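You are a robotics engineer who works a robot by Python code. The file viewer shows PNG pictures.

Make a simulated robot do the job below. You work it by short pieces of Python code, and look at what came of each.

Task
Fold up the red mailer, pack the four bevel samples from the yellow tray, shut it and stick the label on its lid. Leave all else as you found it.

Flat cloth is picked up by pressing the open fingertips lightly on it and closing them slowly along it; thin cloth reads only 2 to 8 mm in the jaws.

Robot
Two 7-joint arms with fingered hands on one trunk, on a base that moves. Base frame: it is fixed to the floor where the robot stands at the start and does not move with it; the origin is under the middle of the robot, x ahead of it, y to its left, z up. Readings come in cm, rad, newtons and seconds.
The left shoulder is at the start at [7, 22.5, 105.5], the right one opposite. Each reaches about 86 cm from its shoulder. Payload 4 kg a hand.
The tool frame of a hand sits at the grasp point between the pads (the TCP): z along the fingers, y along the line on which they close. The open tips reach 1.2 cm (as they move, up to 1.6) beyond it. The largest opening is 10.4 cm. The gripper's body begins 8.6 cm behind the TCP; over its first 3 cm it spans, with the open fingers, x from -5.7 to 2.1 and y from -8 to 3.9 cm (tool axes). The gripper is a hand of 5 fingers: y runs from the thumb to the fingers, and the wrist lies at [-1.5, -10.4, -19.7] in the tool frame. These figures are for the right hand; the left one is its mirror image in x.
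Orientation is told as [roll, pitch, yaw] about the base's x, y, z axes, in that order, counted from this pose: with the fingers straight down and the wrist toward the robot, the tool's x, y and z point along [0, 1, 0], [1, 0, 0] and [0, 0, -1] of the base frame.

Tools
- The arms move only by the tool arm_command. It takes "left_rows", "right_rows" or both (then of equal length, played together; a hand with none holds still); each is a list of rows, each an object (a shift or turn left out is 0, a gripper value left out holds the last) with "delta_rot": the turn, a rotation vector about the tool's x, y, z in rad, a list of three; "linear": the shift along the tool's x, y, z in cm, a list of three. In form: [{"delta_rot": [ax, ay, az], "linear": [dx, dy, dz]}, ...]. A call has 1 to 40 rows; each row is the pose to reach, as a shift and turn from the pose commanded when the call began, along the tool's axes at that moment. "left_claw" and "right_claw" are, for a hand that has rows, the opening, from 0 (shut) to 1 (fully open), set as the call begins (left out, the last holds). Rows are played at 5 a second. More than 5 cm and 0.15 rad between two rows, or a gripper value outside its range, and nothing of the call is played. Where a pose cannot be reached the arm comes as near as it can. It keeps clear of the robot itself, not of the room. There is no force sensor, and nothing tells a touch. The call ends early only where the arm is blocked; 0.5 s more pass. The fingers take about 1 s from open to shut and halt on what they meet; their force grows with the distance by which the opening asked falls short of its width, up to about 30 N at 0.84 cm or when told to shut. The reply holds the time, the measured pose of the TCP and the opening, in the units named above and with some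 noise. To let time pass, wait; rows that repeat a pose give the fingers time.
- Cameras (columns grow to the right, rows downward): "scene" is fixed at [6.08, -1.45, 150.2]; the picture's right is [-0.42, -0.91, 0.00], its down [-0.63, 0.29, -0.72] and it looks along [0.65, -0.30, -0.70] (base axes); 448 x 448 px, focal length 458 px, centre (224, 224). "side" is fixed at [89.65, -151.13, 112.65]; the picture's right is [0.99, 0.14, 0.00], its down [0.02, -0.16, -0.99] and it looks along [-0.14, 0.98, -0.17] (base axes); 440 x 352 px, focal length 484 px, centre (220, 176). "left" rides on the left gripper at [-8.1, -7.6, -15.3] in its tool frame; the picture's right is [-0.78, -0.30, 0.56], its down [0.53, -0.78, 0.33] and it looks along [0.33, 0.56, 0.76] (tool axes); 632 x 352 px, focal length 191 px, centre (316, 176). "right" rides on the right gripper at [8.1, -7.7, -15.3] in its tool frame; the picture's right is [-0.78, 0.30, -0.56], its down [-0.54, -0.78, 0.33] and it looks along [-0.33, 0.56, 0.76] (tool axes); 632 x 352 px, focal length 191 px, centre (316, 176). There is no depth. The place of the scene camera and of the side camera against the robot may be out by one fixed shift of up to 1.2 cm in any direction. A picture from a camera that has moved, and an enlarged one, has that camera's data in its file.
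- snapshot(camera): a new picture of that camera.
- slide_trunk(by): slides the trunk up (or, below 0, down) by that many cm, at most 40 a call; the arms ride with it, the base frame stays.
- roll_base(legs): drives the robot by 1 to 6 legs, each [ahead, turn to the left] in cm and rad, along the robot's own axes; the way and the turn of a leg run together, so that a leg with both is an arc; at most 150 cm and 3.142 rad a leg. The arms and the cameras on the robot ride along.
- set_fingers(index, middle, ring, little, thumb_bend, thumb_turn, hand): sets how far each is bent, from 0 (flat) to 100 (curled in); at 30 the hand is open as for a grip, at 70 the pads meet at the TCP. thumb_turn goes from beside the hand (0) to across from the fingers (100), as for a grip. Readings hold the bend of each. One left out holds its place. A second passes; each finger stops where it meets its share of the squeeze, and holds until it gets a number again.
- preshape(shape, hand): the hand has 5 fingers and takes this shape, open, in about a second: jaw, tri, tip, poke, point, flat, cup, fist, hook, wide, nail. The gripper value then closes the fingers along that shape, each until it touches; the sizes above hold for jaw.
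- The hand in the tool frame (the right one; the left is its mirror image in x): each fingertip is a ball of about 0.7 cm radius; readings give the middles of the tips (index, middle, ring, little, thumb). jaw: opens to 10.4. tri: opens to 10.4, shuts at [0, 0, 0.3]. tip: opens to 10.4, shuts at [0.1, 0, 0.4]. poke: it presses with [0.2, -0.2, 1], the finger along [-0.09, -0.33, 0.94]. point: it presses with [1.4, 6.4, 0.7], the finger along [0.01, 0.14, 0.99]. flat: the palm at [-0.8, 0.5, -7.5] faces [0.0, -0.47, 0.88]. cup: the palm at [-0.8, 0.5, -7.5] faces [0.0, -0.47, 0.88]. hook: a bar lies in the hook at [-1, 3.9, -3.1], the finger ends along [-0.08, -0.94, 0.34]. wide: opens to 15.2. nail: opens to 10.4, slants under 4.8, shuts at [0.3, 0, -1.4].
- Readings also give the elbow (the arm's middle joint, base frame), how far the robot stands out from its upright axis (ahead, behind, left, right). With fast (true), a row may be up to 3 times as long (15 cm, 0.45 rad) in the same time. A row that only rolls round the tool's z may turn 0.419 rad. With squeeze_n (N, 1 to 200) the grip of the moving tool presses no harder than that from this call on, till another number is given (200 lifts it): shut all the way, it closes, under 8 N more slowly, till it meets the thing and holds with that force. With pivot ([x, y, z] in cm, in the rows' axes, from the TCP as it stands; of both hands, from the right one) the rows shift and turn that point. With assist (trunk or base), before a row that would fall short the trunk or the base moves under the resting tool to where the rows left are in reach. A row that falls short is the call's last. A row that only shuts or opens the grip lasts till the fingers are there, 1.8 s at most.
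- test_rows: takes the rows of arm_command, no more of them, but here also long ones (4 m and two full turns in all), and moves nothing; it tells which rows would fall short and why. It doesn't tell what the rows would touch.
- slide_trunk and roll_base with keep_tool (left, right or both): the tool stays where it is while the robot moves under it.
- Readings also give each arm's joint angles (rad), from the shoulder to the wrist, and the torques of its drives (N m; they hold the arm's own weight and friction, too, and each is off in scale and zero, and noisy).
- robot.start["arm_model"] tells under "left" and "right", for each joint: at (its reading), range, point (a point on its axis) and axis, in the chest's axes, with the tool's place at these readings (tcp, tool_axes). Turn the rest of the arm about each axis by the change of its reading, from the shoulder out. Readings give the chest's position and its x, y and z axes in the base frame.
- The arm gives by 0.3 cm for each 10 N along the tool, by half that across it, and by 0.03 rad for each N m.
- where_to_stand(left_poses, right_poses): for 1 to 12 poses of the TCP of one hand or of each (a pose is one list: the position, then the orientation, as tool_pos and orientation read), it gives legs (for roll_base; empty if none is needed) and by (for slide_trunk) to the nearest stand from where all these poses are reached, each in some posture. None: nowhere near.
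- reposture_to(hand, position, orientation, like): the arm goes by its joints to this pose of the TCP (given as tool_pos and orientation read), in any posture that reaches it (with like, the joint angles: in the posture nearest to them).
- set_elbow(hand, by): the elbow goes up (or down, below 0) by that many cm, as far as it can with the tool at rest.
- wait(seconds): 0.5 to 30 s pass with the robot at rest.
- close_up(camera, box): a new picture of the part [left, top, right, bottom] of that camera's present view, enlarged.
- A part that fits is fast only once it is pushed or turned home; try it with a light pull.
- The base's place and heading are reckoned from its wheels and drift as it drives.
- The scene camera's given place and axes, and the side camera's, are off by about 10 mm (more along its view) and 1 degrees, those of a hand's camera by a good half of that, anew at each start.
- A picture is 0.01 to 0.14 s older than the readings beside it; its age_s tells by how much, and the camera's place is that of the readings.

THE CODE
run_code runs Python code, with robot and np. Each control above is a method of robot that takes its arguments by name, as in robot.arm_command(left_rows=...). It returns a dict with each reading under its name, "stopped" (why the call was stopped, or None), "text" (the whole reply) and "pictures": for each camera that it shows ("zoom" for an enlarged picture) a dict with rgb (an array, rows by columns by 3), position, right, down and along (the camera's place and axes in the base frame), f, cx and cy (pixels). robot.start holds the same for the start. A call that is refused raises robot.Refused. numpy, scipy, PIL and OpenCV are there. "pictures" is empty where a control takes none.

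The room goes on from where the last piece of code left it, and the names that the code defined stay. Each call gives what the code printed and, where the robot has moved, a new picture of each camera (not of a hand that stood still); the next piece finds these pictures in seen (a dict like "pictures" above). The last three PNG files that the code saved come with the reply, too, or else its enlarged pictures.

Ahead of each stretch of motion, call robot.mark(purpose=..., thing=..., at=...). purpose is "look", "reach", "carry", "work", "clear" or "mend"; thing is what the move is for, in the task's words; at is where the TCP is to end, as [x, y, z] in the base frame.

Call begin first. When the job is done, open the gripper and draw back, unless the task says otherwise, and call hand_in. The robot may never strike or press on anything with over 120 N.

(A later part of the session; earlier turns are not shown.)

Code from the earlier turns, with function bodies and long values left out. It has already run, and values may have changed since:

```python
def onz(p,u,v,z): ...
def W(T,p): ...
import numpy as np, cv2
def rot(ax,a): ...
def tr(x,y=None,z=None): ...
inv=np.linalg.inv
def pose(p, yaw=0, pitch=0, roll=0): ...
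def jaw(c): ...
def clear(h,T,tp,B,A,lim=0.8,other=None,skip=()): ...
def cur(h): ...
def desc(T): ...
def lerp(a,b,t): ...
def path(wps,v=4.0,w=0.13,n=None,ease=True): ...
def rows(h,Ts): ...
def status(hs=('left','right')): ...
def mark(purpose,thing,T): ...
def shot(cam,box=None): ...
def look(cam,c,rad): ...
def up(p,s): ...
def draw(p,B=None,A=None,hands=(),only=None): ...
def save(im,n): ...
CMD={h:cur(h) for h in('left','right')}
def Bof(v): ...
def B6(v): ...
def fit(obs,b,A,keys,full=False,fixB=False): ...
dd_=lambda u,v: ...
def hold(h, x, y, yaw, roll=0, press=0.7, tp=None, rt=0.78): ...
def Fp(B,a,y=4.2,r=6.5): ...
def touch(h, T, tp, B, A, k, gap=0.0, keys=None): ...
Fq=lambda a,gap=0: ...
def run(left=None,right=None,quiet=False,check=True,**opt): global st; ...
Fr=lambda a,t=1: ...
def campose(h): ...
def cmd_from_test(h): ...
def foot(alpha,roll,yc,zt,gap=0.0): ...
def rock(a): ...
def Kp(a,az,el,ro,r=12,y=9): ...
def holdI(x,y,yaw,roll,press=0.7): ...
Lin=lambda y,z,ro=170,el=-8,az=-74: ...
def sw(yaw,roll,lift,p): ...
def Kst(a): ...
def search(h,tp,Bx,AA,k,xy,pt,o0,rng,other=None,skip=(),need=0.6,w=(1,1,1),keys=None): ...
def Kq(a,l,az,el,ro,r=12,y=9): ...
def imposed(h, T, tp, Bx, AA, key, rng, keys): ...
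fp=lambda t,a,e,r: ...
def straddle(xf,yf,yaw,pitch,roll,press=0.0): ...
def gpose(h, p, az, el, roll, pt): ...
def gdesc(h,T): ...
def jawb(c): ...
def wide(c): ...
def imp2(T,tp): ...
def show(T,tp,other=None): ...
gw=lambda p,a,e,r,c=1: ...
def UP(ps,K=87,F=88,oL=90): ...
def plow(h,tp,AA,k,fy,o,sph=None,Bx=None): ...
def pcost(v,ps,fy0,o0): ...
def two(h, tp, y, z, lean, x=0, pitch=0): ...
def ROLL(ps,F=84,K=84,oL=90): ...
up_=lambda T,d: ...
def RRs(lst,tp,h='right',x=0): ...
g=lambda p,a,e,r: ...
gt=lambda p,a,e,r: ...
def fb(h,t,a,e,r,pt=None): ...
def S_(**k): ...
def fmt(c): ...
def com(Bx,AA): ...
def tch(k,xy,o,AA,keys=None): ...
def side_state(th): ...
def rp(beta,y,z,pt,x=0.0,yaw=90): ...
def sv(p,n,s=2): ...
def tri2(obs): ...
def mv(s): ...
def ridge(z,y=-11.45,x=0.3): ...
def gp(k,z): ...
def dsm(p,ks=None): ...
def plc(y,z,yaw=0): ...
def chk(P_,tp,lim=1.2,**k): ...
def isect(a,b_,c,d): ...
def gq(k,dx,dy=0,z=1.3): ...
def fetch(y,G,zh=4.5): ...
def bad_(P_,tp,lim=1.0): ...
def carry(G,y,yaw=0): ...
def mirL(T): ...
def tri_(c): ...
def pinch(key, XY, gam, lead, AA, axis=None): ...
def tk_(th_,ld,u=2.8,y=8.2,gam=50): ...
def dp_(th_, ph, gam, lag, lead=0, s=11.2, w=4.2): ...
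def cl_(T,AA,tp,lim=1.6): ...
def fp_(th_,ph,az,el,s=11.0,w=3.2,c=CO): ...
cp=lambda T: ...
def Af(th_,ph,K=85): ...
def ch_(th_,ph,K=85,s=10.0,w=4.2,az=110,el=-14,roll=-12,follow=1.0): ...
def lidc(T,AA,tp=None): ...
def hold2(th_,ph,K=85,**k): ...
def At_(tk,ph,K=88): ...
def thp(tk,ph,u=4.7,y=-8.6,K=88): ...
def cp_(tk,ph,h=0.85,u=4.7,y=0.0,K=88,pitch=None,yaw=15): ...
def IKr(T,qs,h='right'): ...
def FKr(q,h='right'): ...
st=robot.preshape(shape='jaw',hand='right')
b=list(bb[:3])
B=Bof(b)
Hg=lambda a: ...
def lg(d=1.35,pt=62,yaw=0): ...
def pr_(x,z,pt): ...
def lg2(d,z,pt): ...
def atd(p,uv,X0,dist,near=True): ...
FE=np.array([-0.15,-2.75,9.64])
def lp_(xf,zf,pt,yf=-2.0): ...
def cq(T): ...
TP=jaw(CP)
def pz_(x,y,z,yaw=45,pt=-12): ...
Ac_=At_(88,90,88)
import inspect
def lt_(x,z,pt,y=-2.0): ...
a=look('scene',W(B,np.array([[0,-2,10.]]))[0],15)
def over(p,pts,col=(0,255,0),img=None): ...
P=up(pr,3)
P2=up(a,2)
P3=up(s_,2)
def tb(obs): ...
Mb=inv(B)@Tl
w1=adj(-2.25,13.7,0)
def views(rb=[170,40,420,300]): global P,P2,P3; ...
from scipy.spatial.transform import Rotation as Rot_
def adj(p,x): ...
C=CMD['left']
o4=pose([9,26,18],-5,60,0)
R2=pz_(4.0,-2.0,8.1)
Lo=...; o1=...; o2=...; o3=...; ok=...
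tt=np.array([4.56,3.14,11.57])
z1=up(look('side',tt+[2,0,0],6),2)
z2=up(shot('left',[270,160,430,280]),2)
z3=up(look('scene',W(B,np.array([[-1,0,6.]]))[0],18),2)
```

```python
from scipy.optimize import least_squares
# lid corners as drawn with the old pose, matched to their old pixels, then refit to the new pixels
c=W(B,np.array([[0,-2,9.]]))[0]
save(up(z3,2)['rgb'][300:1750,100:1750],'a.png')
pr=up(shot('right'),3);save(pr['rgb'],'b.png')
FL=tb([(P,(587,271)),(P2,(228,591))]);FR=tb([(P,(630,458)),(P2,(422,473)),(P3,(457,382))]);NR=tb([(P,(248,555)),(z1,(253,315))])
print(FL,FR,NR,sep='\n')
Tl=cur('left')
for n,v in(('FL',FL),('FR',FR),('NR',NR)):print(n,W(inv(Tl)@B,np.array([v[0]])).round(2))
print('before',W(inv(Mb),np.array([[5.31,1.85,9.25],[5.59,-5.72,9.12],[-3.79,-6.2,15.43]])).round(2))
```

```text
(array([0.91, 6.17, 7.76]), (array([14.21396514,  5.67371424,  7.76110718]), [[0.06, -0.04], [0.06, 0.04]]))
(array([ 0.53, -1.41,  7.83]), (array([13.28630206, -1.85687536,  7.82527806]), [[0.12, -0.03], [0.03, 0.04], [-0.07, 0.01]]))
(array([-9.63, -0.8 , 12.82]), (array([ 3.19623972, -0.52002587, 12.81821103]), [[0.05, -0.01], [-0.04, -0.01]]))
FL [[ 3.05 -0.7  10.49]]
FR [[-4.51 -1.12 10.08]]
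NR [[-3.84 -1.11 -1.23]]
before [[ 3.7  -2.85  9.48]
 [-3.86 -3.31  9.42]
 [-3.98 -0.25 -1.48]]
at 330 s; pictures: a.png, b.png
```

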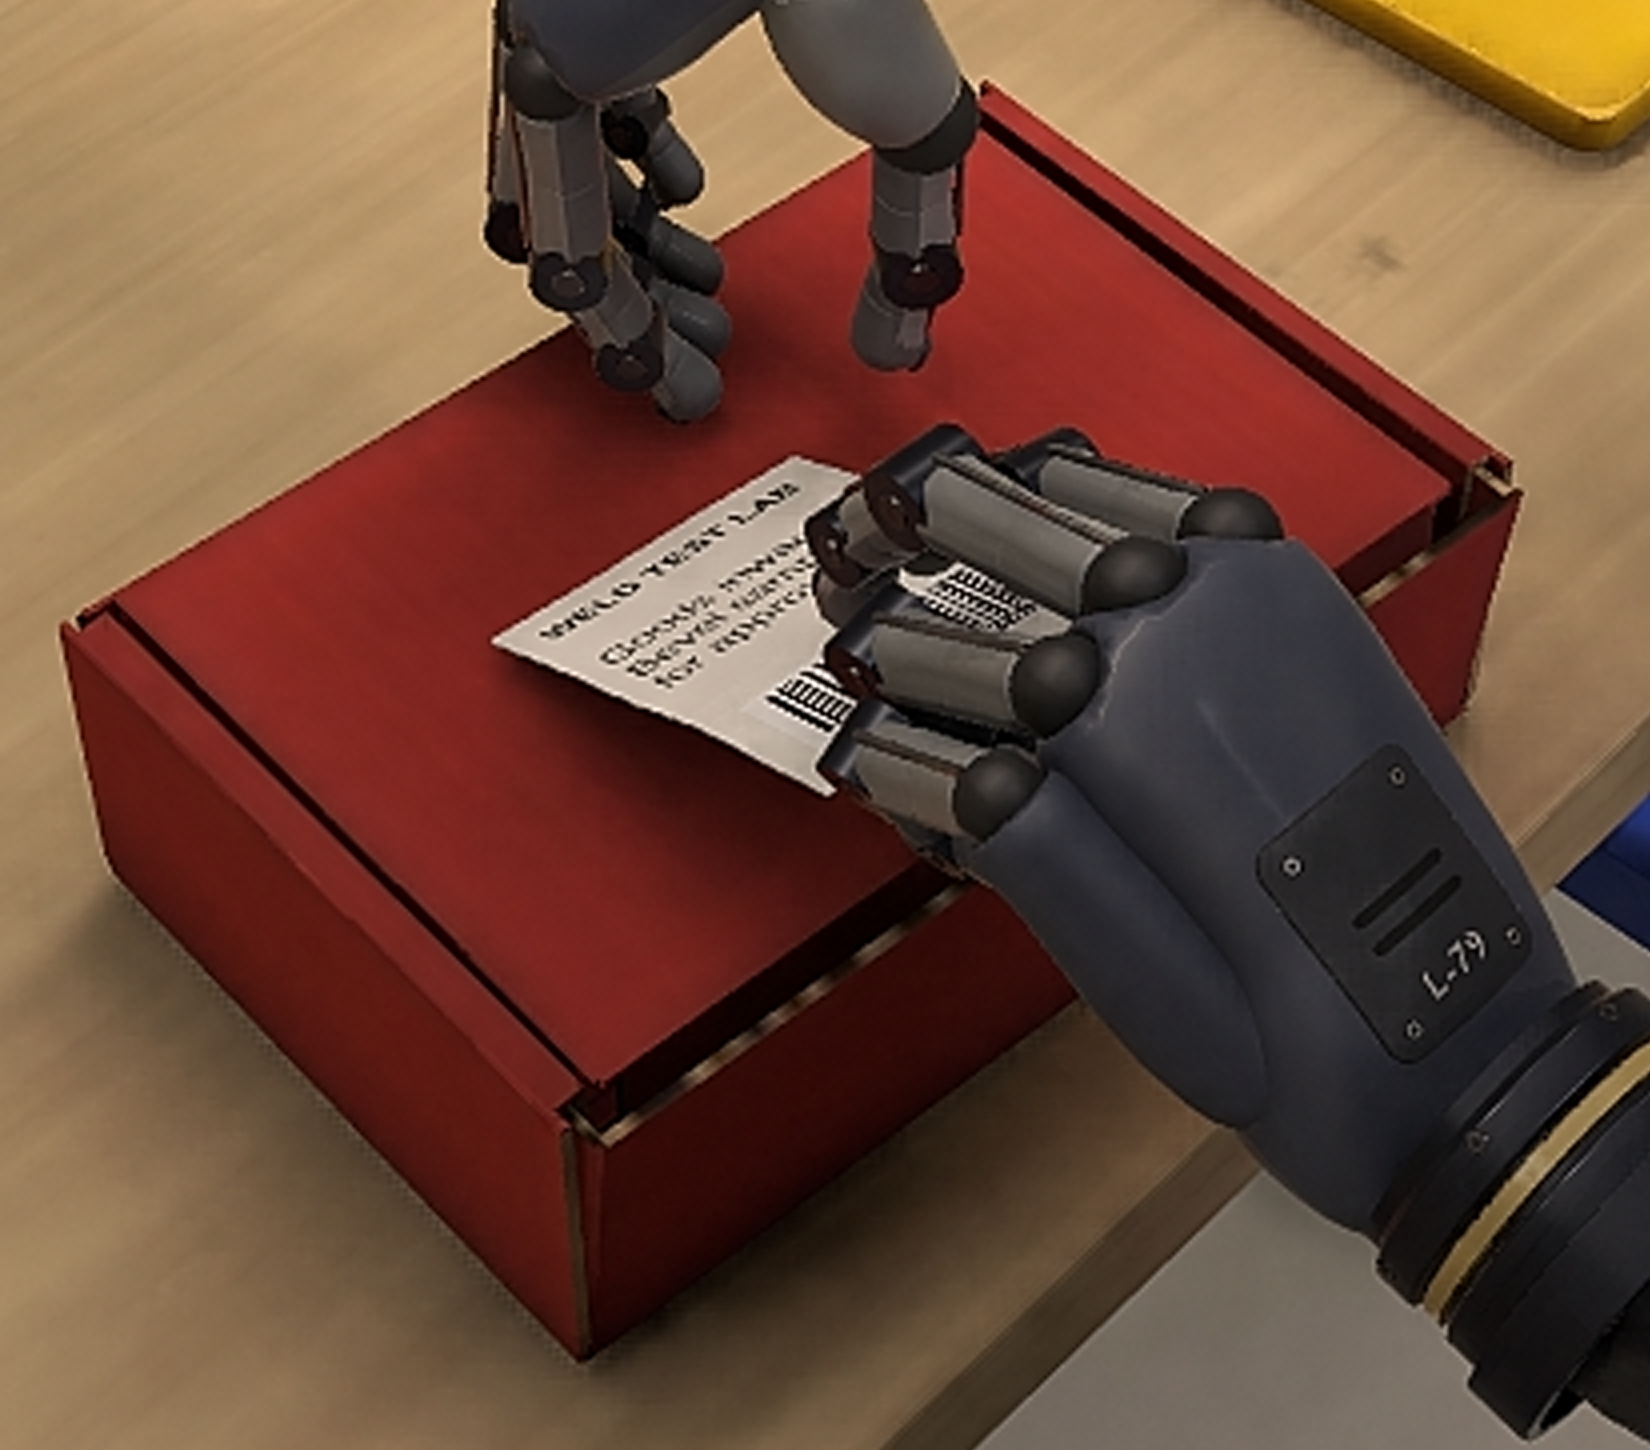

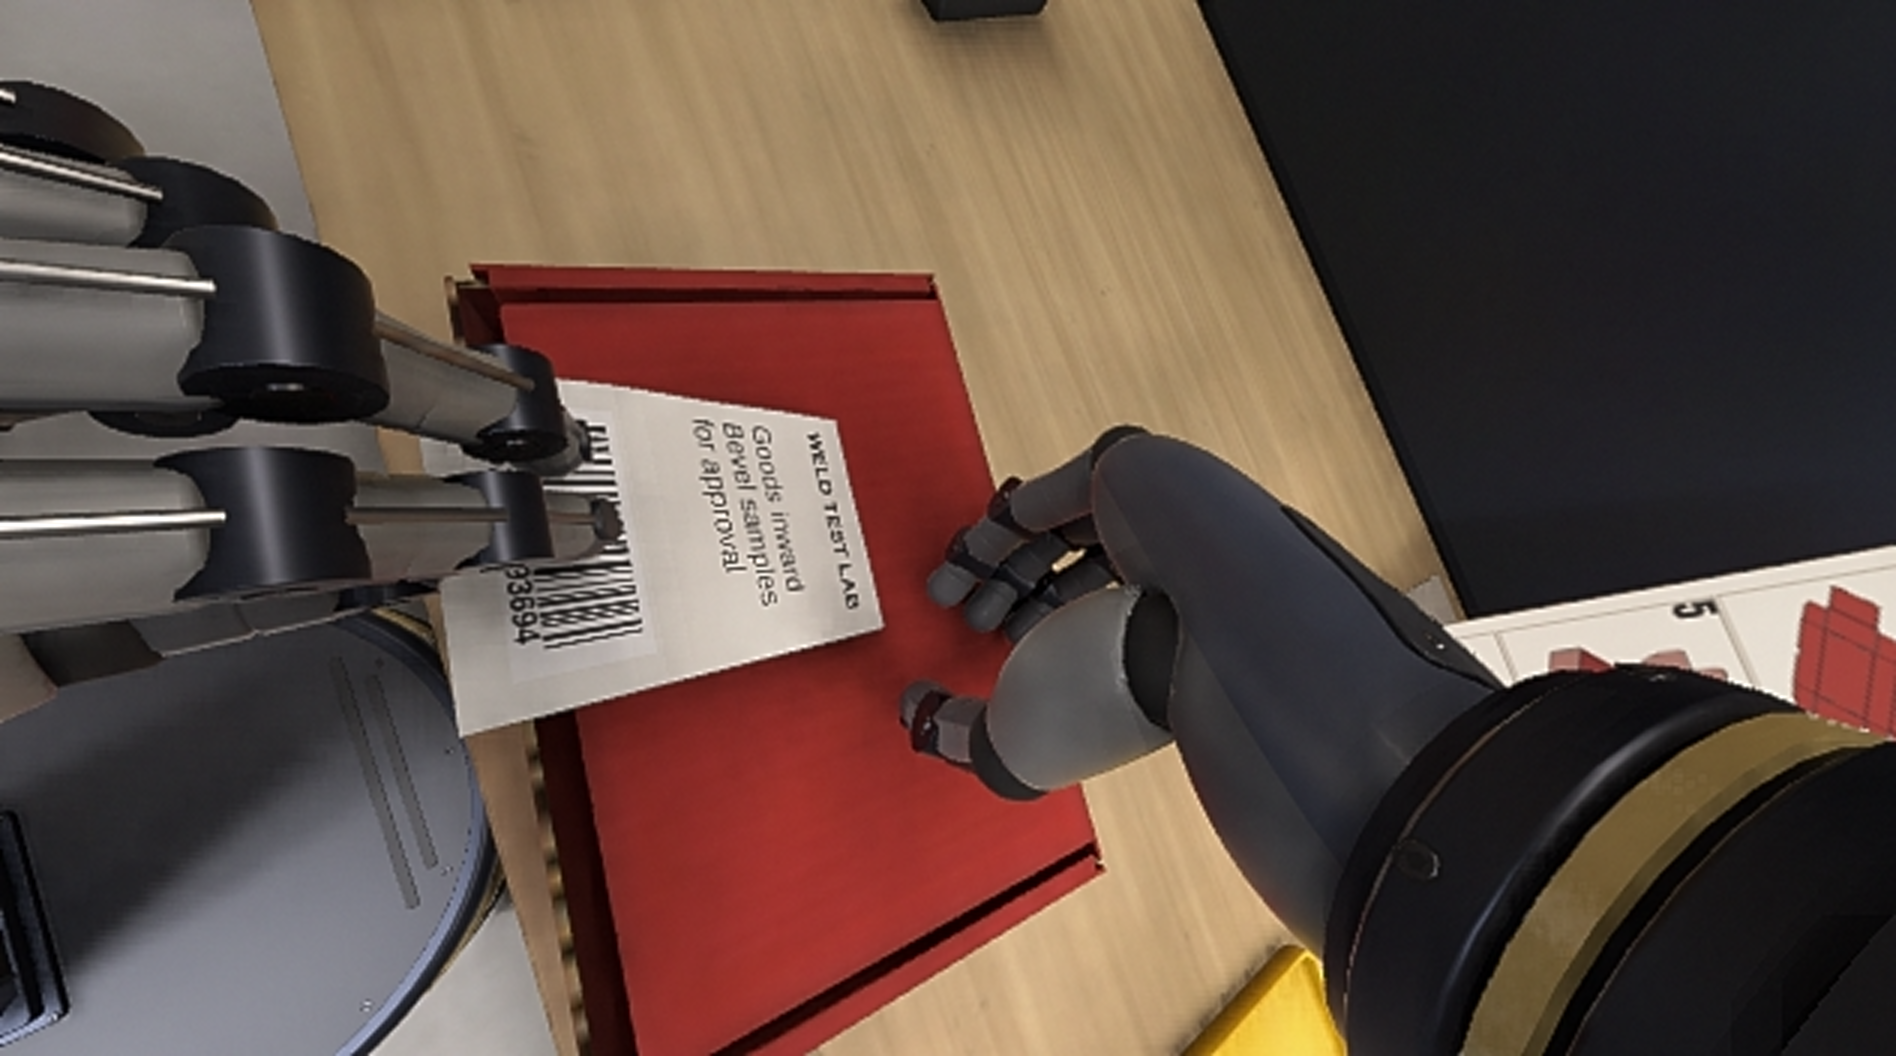

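```python
Z=up(z3,2)
def oz(p,u,v,z=7.75):
    r=np.array(onz(p,u,v,z));return r
sc={'lBL':(120,603),'lFL':(597,1083),'lFR':(1450,497),'wBL':(63,625),'wFL':(557,1113),'wBR':(985,83),'wFR':(1510,460)}
rc={'lBL':(940,303),'lFL':(503,306),'lBR':(1097,842),'wBL':(932,274),'wFL':(471,265),'wBR':(1104,872)}
S={k:oz(Z,u+100,v+300) for k,(u,v) in sc.items()};Rr={k:oz(pr,u,v) for k,(u,v) in rc.items()}
def yawof(a,b_):d=a-b_;return np.degrees(np.arctan2(d[1],d[0]))
print(yawof(S['wBL'],S['wBR'])-90,yawof(S['wFL'],S['wFR'])-90,yawof(S['lFL'],S['lFR'])-90,yawof(Rr['lBL'],Rr['lBR'])-90,yawof(S['wBL'],S['wFL']),yawof(S['wBR'],S['wFR']))
cen=(S['wBL']+S['wBR']+S['wFL']+S['wFR'])/4;print(cen)
# same corners in the picture from before the slip
old={'wFL':(272,852),'wBR':(499,254),'lFL':(291,832)}
for k,(u,v) in old.items():print(k,W(inv(B),np.array([oz(up(a,2),u,v)]))[0].round(2))
b_old=b.copy() if hasattr(b,'copy') else list(b);B_old=B.copy()
for bb in([11.3,-0.4,-6.0],):
    Bn=Bof(np.array(bb))
    for k in S:print(k,W(inv(Bn),np.array([S[k]]))[0].round(2),W(inv(Bn),np.array([Rr[k]]))[0].round(2) if k in Rr else '')
```

```text
-5.840866537464791 -6.475442187761487 -6.383348617847815 -5.687142423712373 -5.302623791624735 -5.4896003541059955
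[11.78879372 -0.347585    7.75      ]
wFL [-7.26 11.88  7.75]
wBR [  7.95 -12.     7.75]
lFL [-7.08 10.99  7.75]
lBL [ 7.89 11.18  7.75] [ 7.88 10.95  7.75]
lFL [-7.07 11.23  7.75] [-6.91 10.84  7.75]
lFR [ -7.22 -10.44   7.75] 
wBL [ 8.14 12.33  7.75] [ 7.89 12.29  7.75]
wFL [-7.11 12.15  7.75] [-7.5  12.16  7.75]
wBR [  8.2  -11.96   7.75] [  7.93 -11.96   7.75]
wFR [ -7.31 -12.1    7.75]
at 330 s; pictures: none, as the robot has not moved
```

```python
b=np.array([11.45,-0.24,-6.0]);B=Bof(b)
def nb(T):return B@inv(B_old)@T
H1=nb(w1[0]);H1=up_(H1,[0,-0.1,1.4]);pp=H1[:3,3].copy();H1=tr(pp)@rot('z',3.3)@tr(-pp)@H1
C=CMD['left']
Lm=[up_(C,[0,0,0.05]),up_(C,[0,0,0.1]),up_(C,[0,0,0.2])]+path([up_(C,[0,0,0.2]),lerp(up_(C,[0,0,2.6]),up_(H1,[0,0,0.5]),0.25),H1],v=1.8)
Rh=pz_(5.0,-6.5,14.0)
Rm_=path([CMD['right'],up_(CMD['right'],[0,-0.3,2.0]),Rh],v=1.8)
for i,l in enumerate(Lm):
    r=Rm_[min(i,len(Rm_)-1)];print(desc(inv(B)@l),W(inv(B)@l,np.array([FE]))[0].round(1),fmt(clear('right',r,TP,B,Ac_,2.5,other=('left',l,tri_(0)))))
mark('mend','label',H1)
ok=run(left=Lm,right=Rm_,left_claw=0,squeeze_n=6)
views()
```

```text
([-6.66, 2.72, 13.19], [6.2, 62.7, -3.1]) [0.7 2.8 6.3] {'K': ('ring2', 0.85), 'lid': ('middle2', 0.25)}
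([-6.66, 2.72, 13.24], [6.2, 62.7, -3.1]) [0.7 2.8 6.4] {'K': ('ring2', 2.13), 'lid': ('middle2', 1.66)}
([-6.66, 2.72, 13.34], [6.2, 62.7, -3.1]) [0.7 2.8 6.5] {}
([-6.44, 2.49, 14.13], [6.3, 63.1, -3.2]) [0.9 2.6 7.3] {}
([-5.91, 1.93, 15.36], [6.6, 64.0, -3.3]) [1.6 2.1 8.7] {}
([-4.79, 0.75, 15.63], [7.2, 65.9, -3.7]) [2.9 1.  9.2] {}
([-3.62, -0.48, 15.46], [8.0, 68.0, -4.1]) [ 4.3 -0.2  9.3] {}
([-2.64, -1.5, 15.13], [8.8, 69.7, -4.6]) [ 5.5 -1.2  9.2] {}
([-2.08, -2.09, 14.86], [9.2, 70.6, -4.9]) [ 6.1 -1.8  9.1] {}
t 332.1
left ([8.94, -2.01, 15.1], [4.5, 71.7, -6.4]) err [-0.22  0.09  0.24] [-0.4 -1.1 -0.1] open 0.06 [71.0, 71.0, 100.0, 100.0, 68.0, 100.0] 
   q [0.187, 0.201, -1.086, 1.983, 1.632, 1.059, -1.716] tau [5.61, -2.53, 1.98, 6.21, -0.8, -0.25, -0.05] elb [-26.  27.   4.] 
   tips [[9.34, -2.82, 15.13], [9.37, -1.15, 15.33], [2.67, 0.8, 16.4], [2.15, 1.95, 16.68], [8.94, -1.98, 14.13]]
right ([13.63, -7.63, 14.86], [40.0, -11.5, 4.7]) err [0.03 0.03 0.09] [ 0.2 -0.5  0.1] open 2.65 [60.0, 60.0, 60.0, 60.0, 59.0, 100.0] 
   q [1.513, 0.67, -1.475, 1.778, 1.41, -1.206, 0.483] tau [17.02, 0.59, 7.71, 1.07, 0.06, 0.55, -0.05] elb [ -4. -41.  34.] 
   tips [[14.64, -5.88, 14.11], [15.74, -7.21, 13.98], [16.9, -8.32, 14.18], [18.23, -9.4, 15.23], [12.07, -9.0, 15.1]]
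at 332 s; pictures: scene, right, left, side, a.png, b.png, c.png
```

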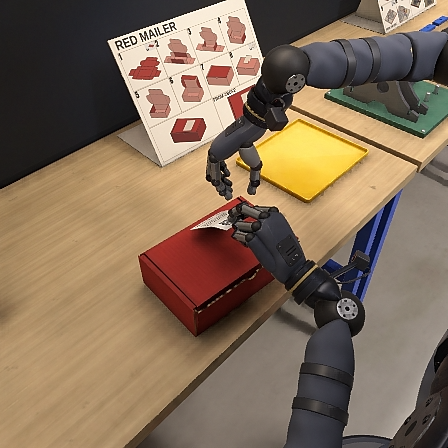

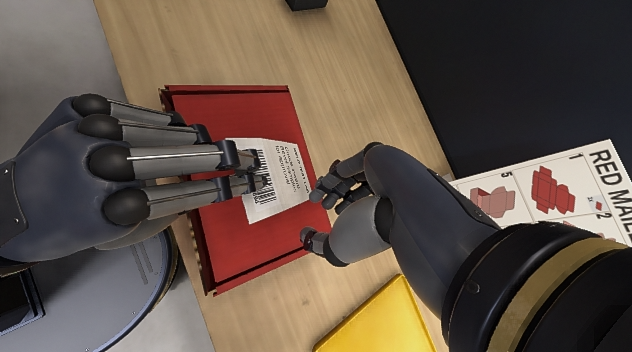

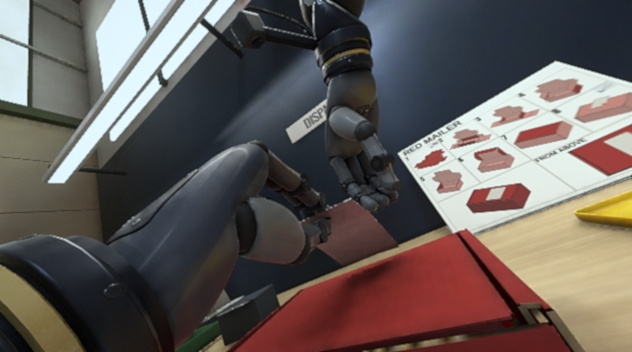

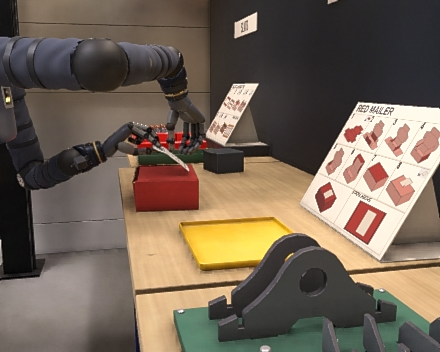

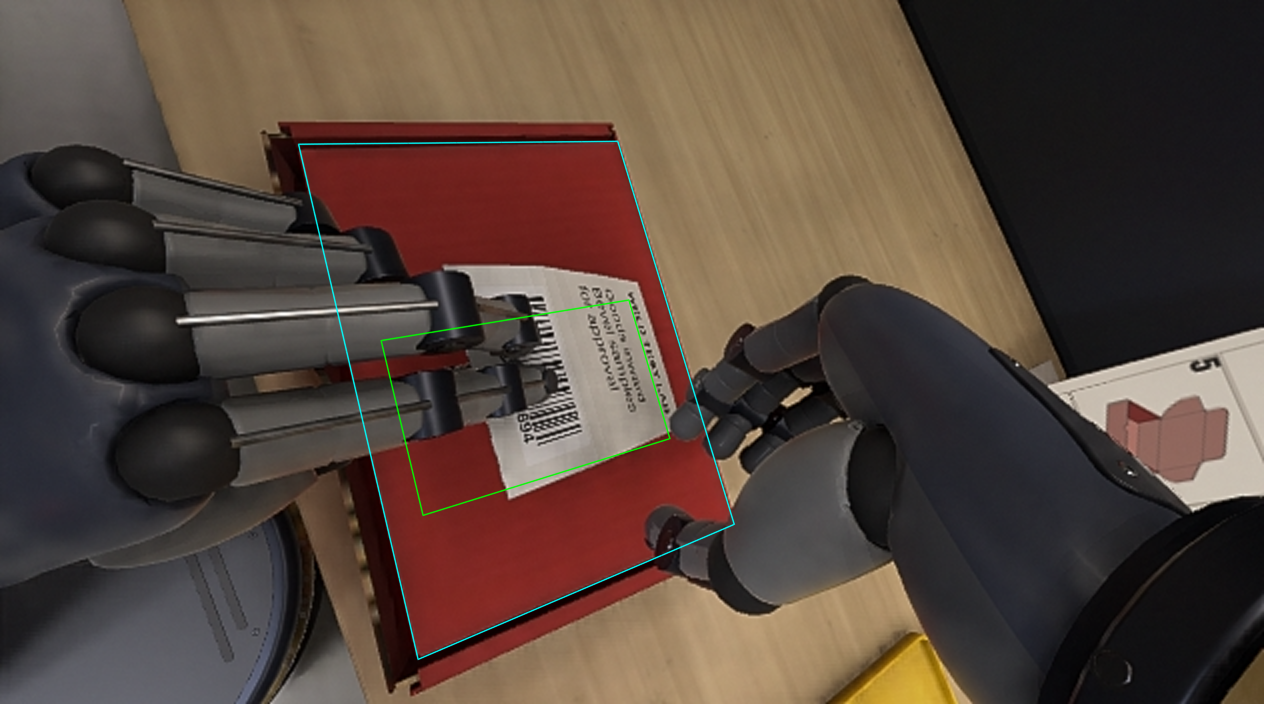

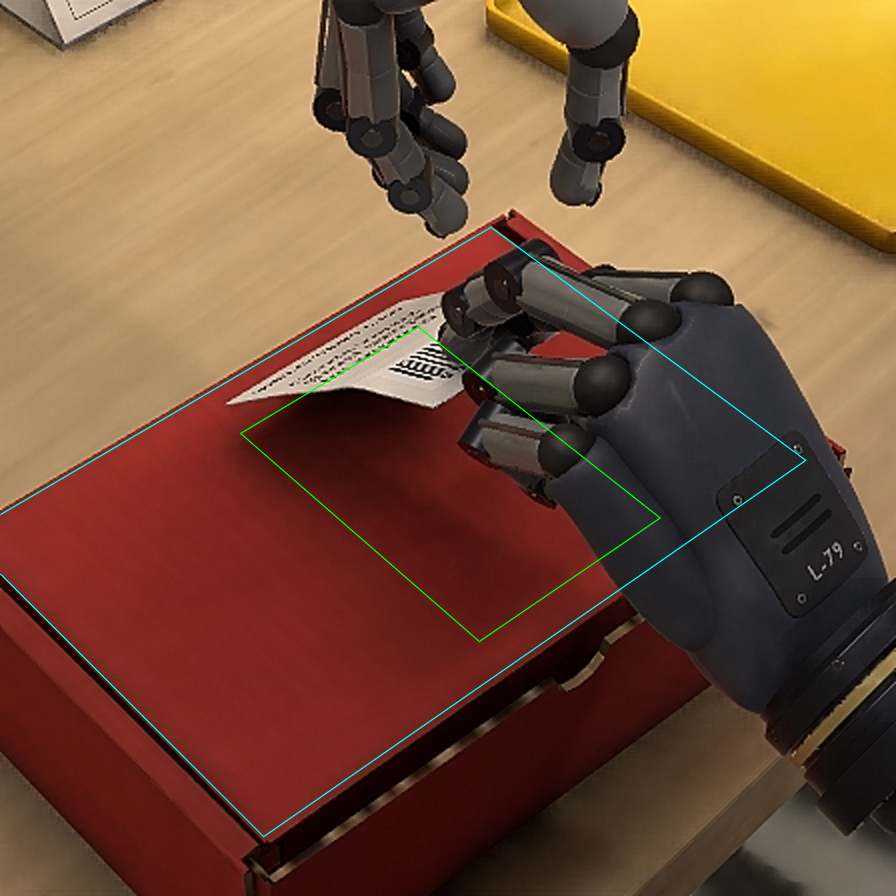

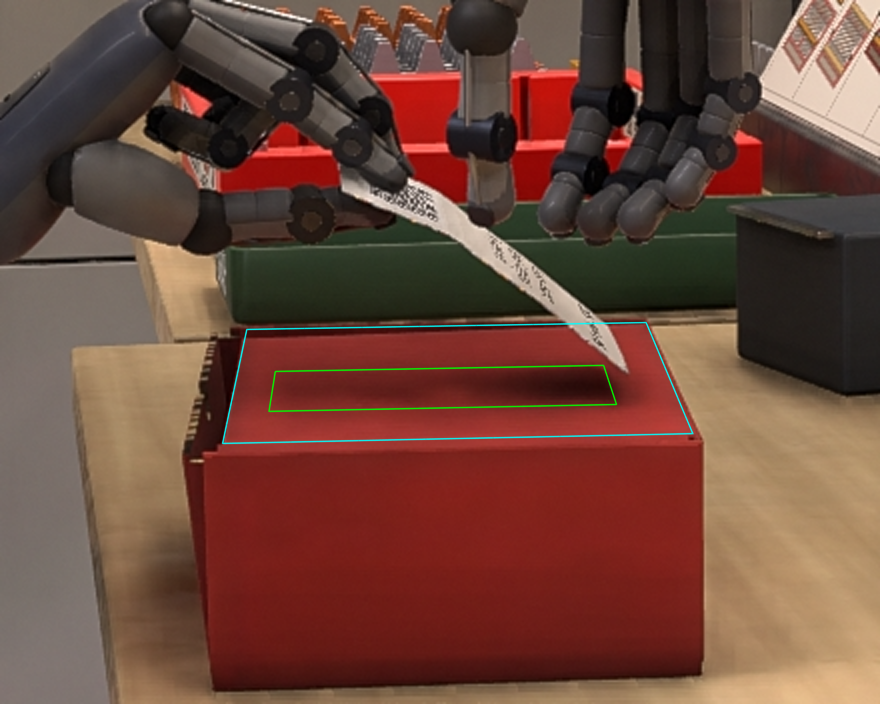

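```python
FL=tb([(P,(637,282)),(P2,(225,404))]);FR=tb([(P2,(400,298)),(P3,(629,375))]);NR=tb([(P,(508,499)),(P3,(341,192))]);NL=tb([(P,(443,265)),(P2,(436,408))])
print(FL,FR,NR,NL,sep='\n')
Tl=cur('left');Cb=inv(B)@CMD['left'];Mb=inv(B)@Tl;print(desc(Mb))
for n,v in(('FL',FL),('FR',FR),('NR',NR)):print(n,W(inv(Mb),np.array([v[0]])).round(2))
```

```text
(array([5.88, 2.2 , 9.26]), (array([17.52813433,  1.3327738 ,  9.25649852]), [[0.02, -0.01], [0.02, 0.01]]))
(array([ 6.3 , -5.5 ,  8.76]), (array([17.13729259, -6.37065756,  8.76372158]), [[0.05, 0.07], [0.07, -0.05]]))
(array([-3.15, -5.97, 15.05]), (array([ 7.69689258, -5.84654681, 15.04949475]), [[-0.02, 0.01], [0.02, 0.0]]))
(array([-3.35,  1.5 , 15.65]), (array([ 8.27598846,  1.60319911, 15.65204192]), [[-0.03, 0.03], [-0.04, -0.02]]))
([-2.31, -2.03, 15.1], [10.5, 71.7, -6.4])
FL [[ 3.78 -2.78  9.85]]
FR [[-3.9  -3.56  9.92]]
NR [[-3.86 -0.53 -1.03]]
at 332 s; pictures: none, as the robot has not moved
```

```python
lat=((FL[0]-FR[0])+(NL[0]-NR[0]))/2;lat/=np.linalg.norm(lat);mid=(FL[0]+FR[0])/2
ax=np.cross(lat,[0,1,0]);Rc=np.eye(4);Rc[:3,:3]=Rot_.from_rotvec(ax/np.linalg.norm(ax)*np.arcsin(np.linalg.norm(ax))).as_matrix()
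G=tr(np.array([5.77,-1.97,7.8]))@Rc@tr(-mid)
def lay(x,z,dp):
    M=G@Mb
    if x is None:return B@G@Cb,B@M
    G2=tr(np.array([x,M[1,3],z]))@rot('y',dp)@tr(-M[:3,3]);return B@G2@G@Cb,B@G2@M
w1=lay(None,0,0);w2=lay(-3.85,12.0,4);w3=lay(-4.35,10.25,8)
print([W(G,np.array([v[0]]))[0].round(2) for v in(FL,FR,NR,NL)])
for w in(w1,w2,w3):print(desc(inv(B)@w[1]),fmt(clear('left',w[1],tri_(0),B,Ac_,1.5)))
CP=0.65;TP=jaw(CP);m3=TP[:3].mean(0)
R1=pz_(3.7,-2.0,10.3,55,-10);R2=pz_(3.7,-2.0,7.7,55,-10)
for R in(R1,R2):
    print(desc(inv(B)@R),W(inv(B)@R,TP).round(1).tolist(),fmt(clear('right',R,TP,B,Ac_,3,other=('left',w3[1],tri_(0)))))
Ld=path([CMD['left'],w1[0],w2[0],w3[0]],v=1.0)
Rd=path([CMD['right'],pz_(4.6,-4.0,13.0,50,-11),R1],n=len(Ld))
for l,r in zip(Ld,Rd):print(desc(inv(B)@l),desc(inv(B)@r)[0],fmt(clear('right',r,TP,B,Ac_,2.5,other=('left',l,tri_(0)))))
```

```text
[array([5.72, 1.89, 7.77]), array([ 5.82, -5.83,  7.83]), array([-3.63, -5.46, 14.12]), array([-3.52,  2.03, 14.18])]
([-2.63, -1.56, 13.88], [19.9, 70.6, -18.8]) {}
([-3.85, -1.56, 12.0], [16.7, 66.8, -15.3]) {}
([-4.35, -1.56, 10.25], [14.4, 63.0, -12.8]) {'F': ('thumb1', 0.84), 'lid': ('thumb1', 0.53), 'tuck': ('thumb1', 0.59)}
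([0.57, -4.7, 11.33], [55.7, -10.0, 4.3]) [[2.3, -1.1, 10.3], [3.7, -2.0, 10.2], [5.1, -2.9, 10.4], [6.6, -3.7, 11.9], [-1.8, -8.1, 11.8]] {'lid': ('middle2', 1.59)}
([0.57, -4.7, 8.73], [55.7, -10.0, 4.3]) [[2.3, -1.1, 7.7], [3.7, -2.0, 7.6], [5.1, -2.9, 7.8], [6.6, -3.7, 9.3], [-1.8, -8.1, 9.2]] {'K': ('little2', 1.27), 'lid': ('index2', -0.82), 'dR': ('thumb2', 2.33), 'sR': ('thumb2', 2.77), 'iR': ('thumb2', 2.77)}
([-2.16, -1.85, 14.46], [14.4, 70.6, -11.9]) [2.52, -7.06, 14.73] {}
([-2.39, -1.66, 13.7], [18.0, 69.7, -16.7]) [1.89, -6.84, 14.55] {}
([-2.89, -1.63, 12.89], [17.5, 68.2, -16.3]) [1.32, -6.47, 14.17] {}
([-3.45, -1.65, 12.11], [15.9, 66.6, -14.5]) [0.97, -5.96, 13.52] {}
([-3.84, -1.65, 11.24], [14.6, 64.7, -13.1]) [0.73, -5.41, 12.61] {}
([-4.08, -1.65, 10.46], [13.8, 63.0, -12.1]) [0.61, -4.96, 11.81] {'lid': ('middle2', 2.06)}
([-4.16, -1.65, 9.99], [13.3, 61.9, -11.6]) [0.57, -4.7, 11.33] {'lid': ('middle2', 1.59)}
at 332 s; pictures: none, as the robot has not moved
```

```python
mark('carry','label',w3[1])
ok=run(left=Ld,right=Rd,right_claw=CP)
tq0=np.array(st['right_joint torques'])
views([150,40,420,320])
```

```text
t 334.0
left ([7.19, -1.39, 10.12], [8.1, 63.1, -12.4]) err [0.05 0.06 0.13] [-0.2 -1.2  0.1] open 0.07 [71.0, 71.0, 100.0, 100.0, 68.0, 100.0] 
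   q [0.099, 0.241, -1.079, 2.007, 1.716, 1.054, -1.672] tau [4.54, -1.96, 1.47, 6.29, -0.92, -0.24, -0.02] elb [-29.  28.   3.] 
   tips [[7.57, -2.2, 10.14], [7.67, -0.53, 10.24], [1.2, 1.69, 12.45], [0.82, 2.97, 12.5], [7.05, -1.41, 9.16]]
right ([11.59, -5.05, 11.36], [49.9, -9.7, 4.2]) err [ 0.07 -0.08  0.02] [ 0.1 -0.3  0.2] open 6.48 [44.0, 44.0, 44.0, 44.0, 46.0, 99.0] 
   q [1.438, 0.641, -1.494, 1.817, 1.365, -1.124, 0.377] tau [17.46, 0.28, 7.51, 1.32, 0.19, 0.55, -0.01] elb [ -4. -41.  32.] 
   tips [[13.63, -1.65, 10.29], [15.0, -2.65, 10.21], [16.22, -3.78, 10.38], [17.75, -4.47, 11.59], [8.88, -8.25, 11.69]]
at 334 s; pictures: scene, right, left, side, a.png, b.png, c.png
```

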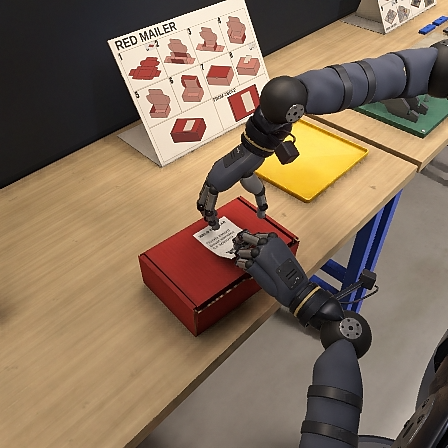

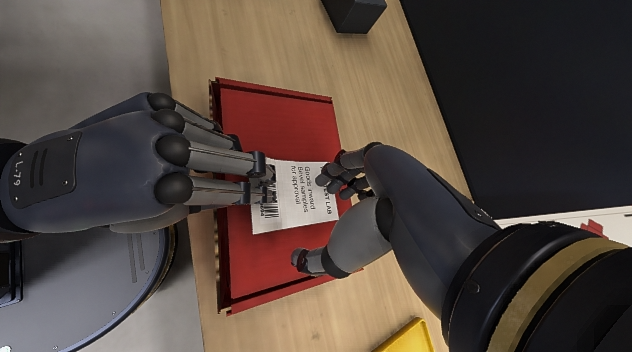

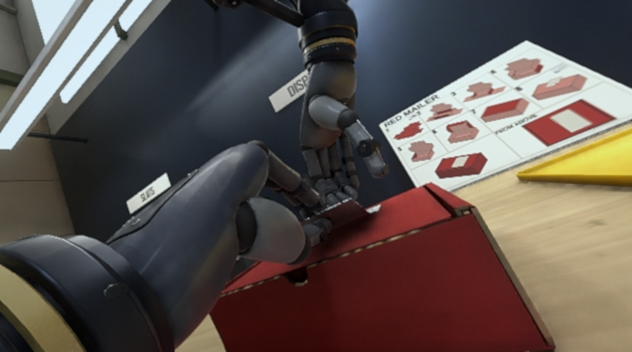

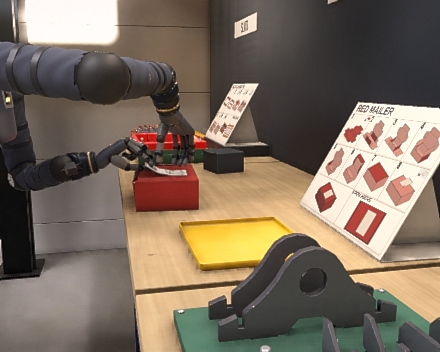

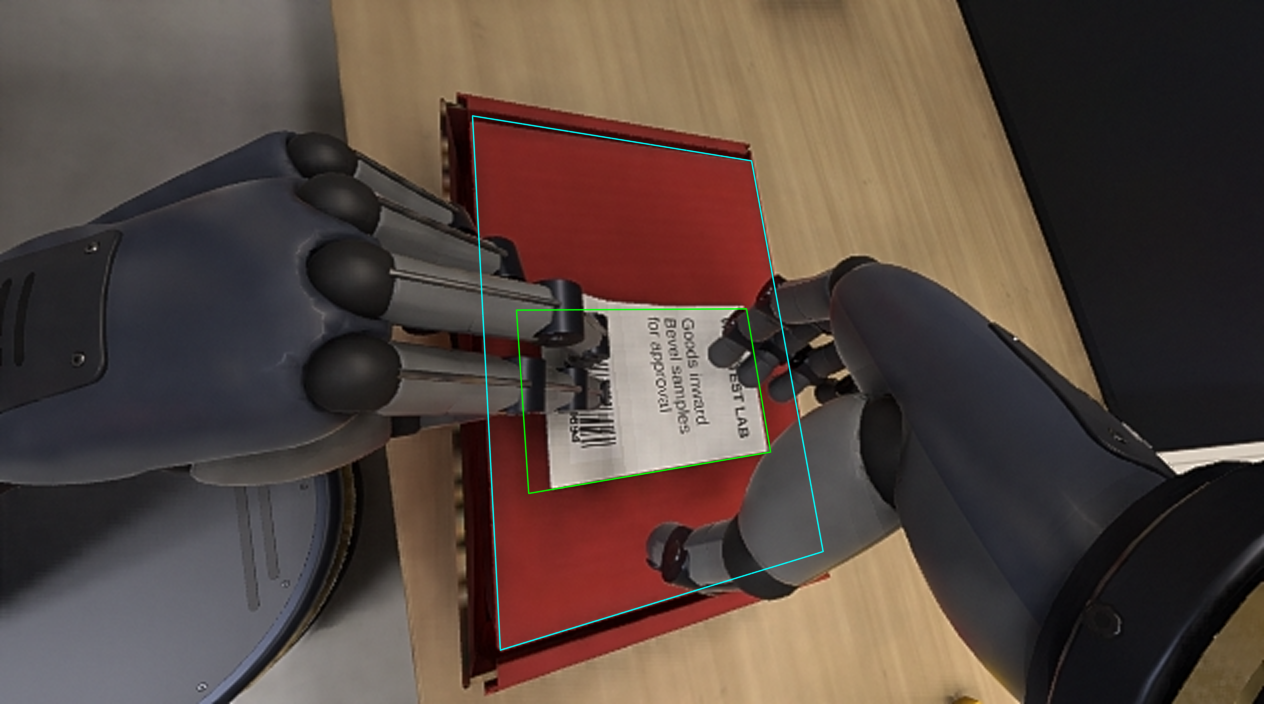

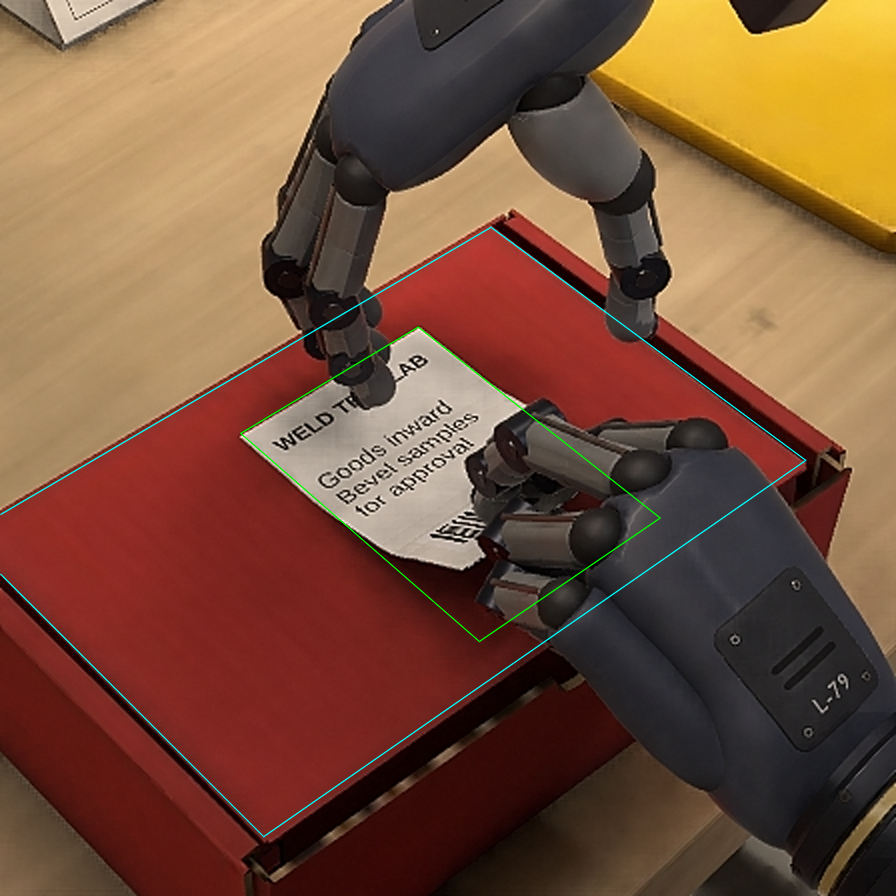

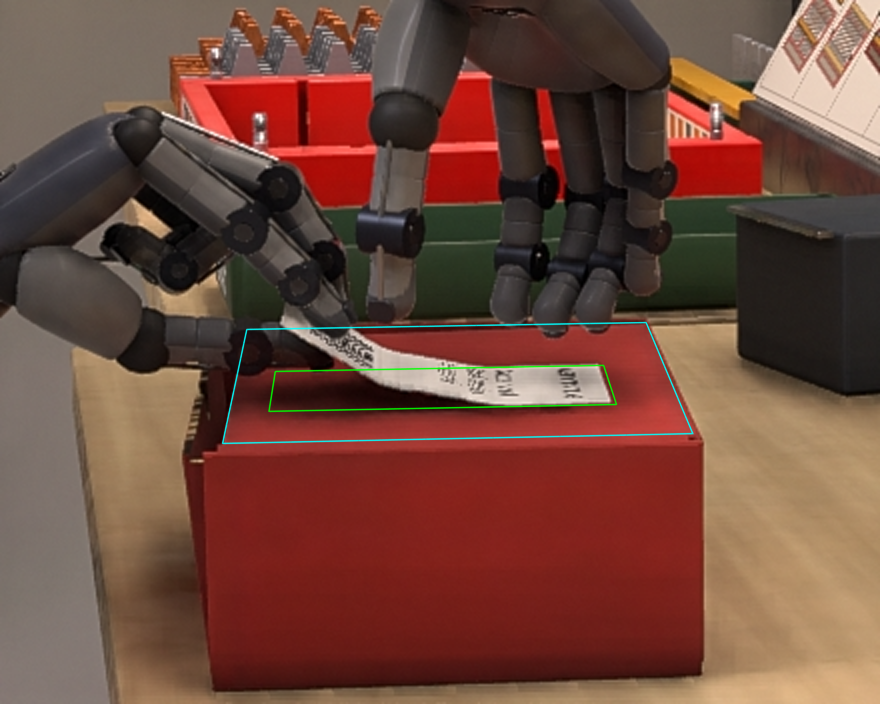

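```python
def pr_(x,y,z):return pz_(x,y,z,55,-10)
def fz():
    d=np.array(st['right_joint torques'])-tq0;print('dtau',d.round(2),'~N',round(-d[0]/0.45,1),round(-d[2]/0.385,1))
mark('work','label',pr_(3.6,-2,7.7))
ok=run(right=[pr_(3.6,-2,z) for z in(9.2,8.5,8.1,7.8,7.6)],squeeze_n=200);fz()
views([150,40,420,320])
```

```text
t 335.5
right ([11.53, -4.86, 9.44], [49.7, -8.7, 3.7]) err [0.11 0.11 0.8 ] [ 0.6 -1.3  0. ] open 6.42 [44.0, 46.0, 44.0, 44.0, 45.0, 99.0] 
   q [1.395, 0.641, -1.506, 1.819, 1.307, -1.08, 0.386] tau [11.53, 2.19, 3.09, 1.54, 0.36, -0.58, 0.0] elb [ -4. -41.  31.] 
   tips [[13.6, -1.45, 8.43], [14.83, -2.67, 8.51], [16.21, -3.54, 8.62], [17.68, -4.29, 9.79], [8.8, -8.05, 9.69]]
dtau [-5.93  1.91 -4.42  0.22  0.17 -1.13  0.01] ~N 13.2 11.5
at 335 s; pictures: scene, right, side, a.png, b.png, c.png
```

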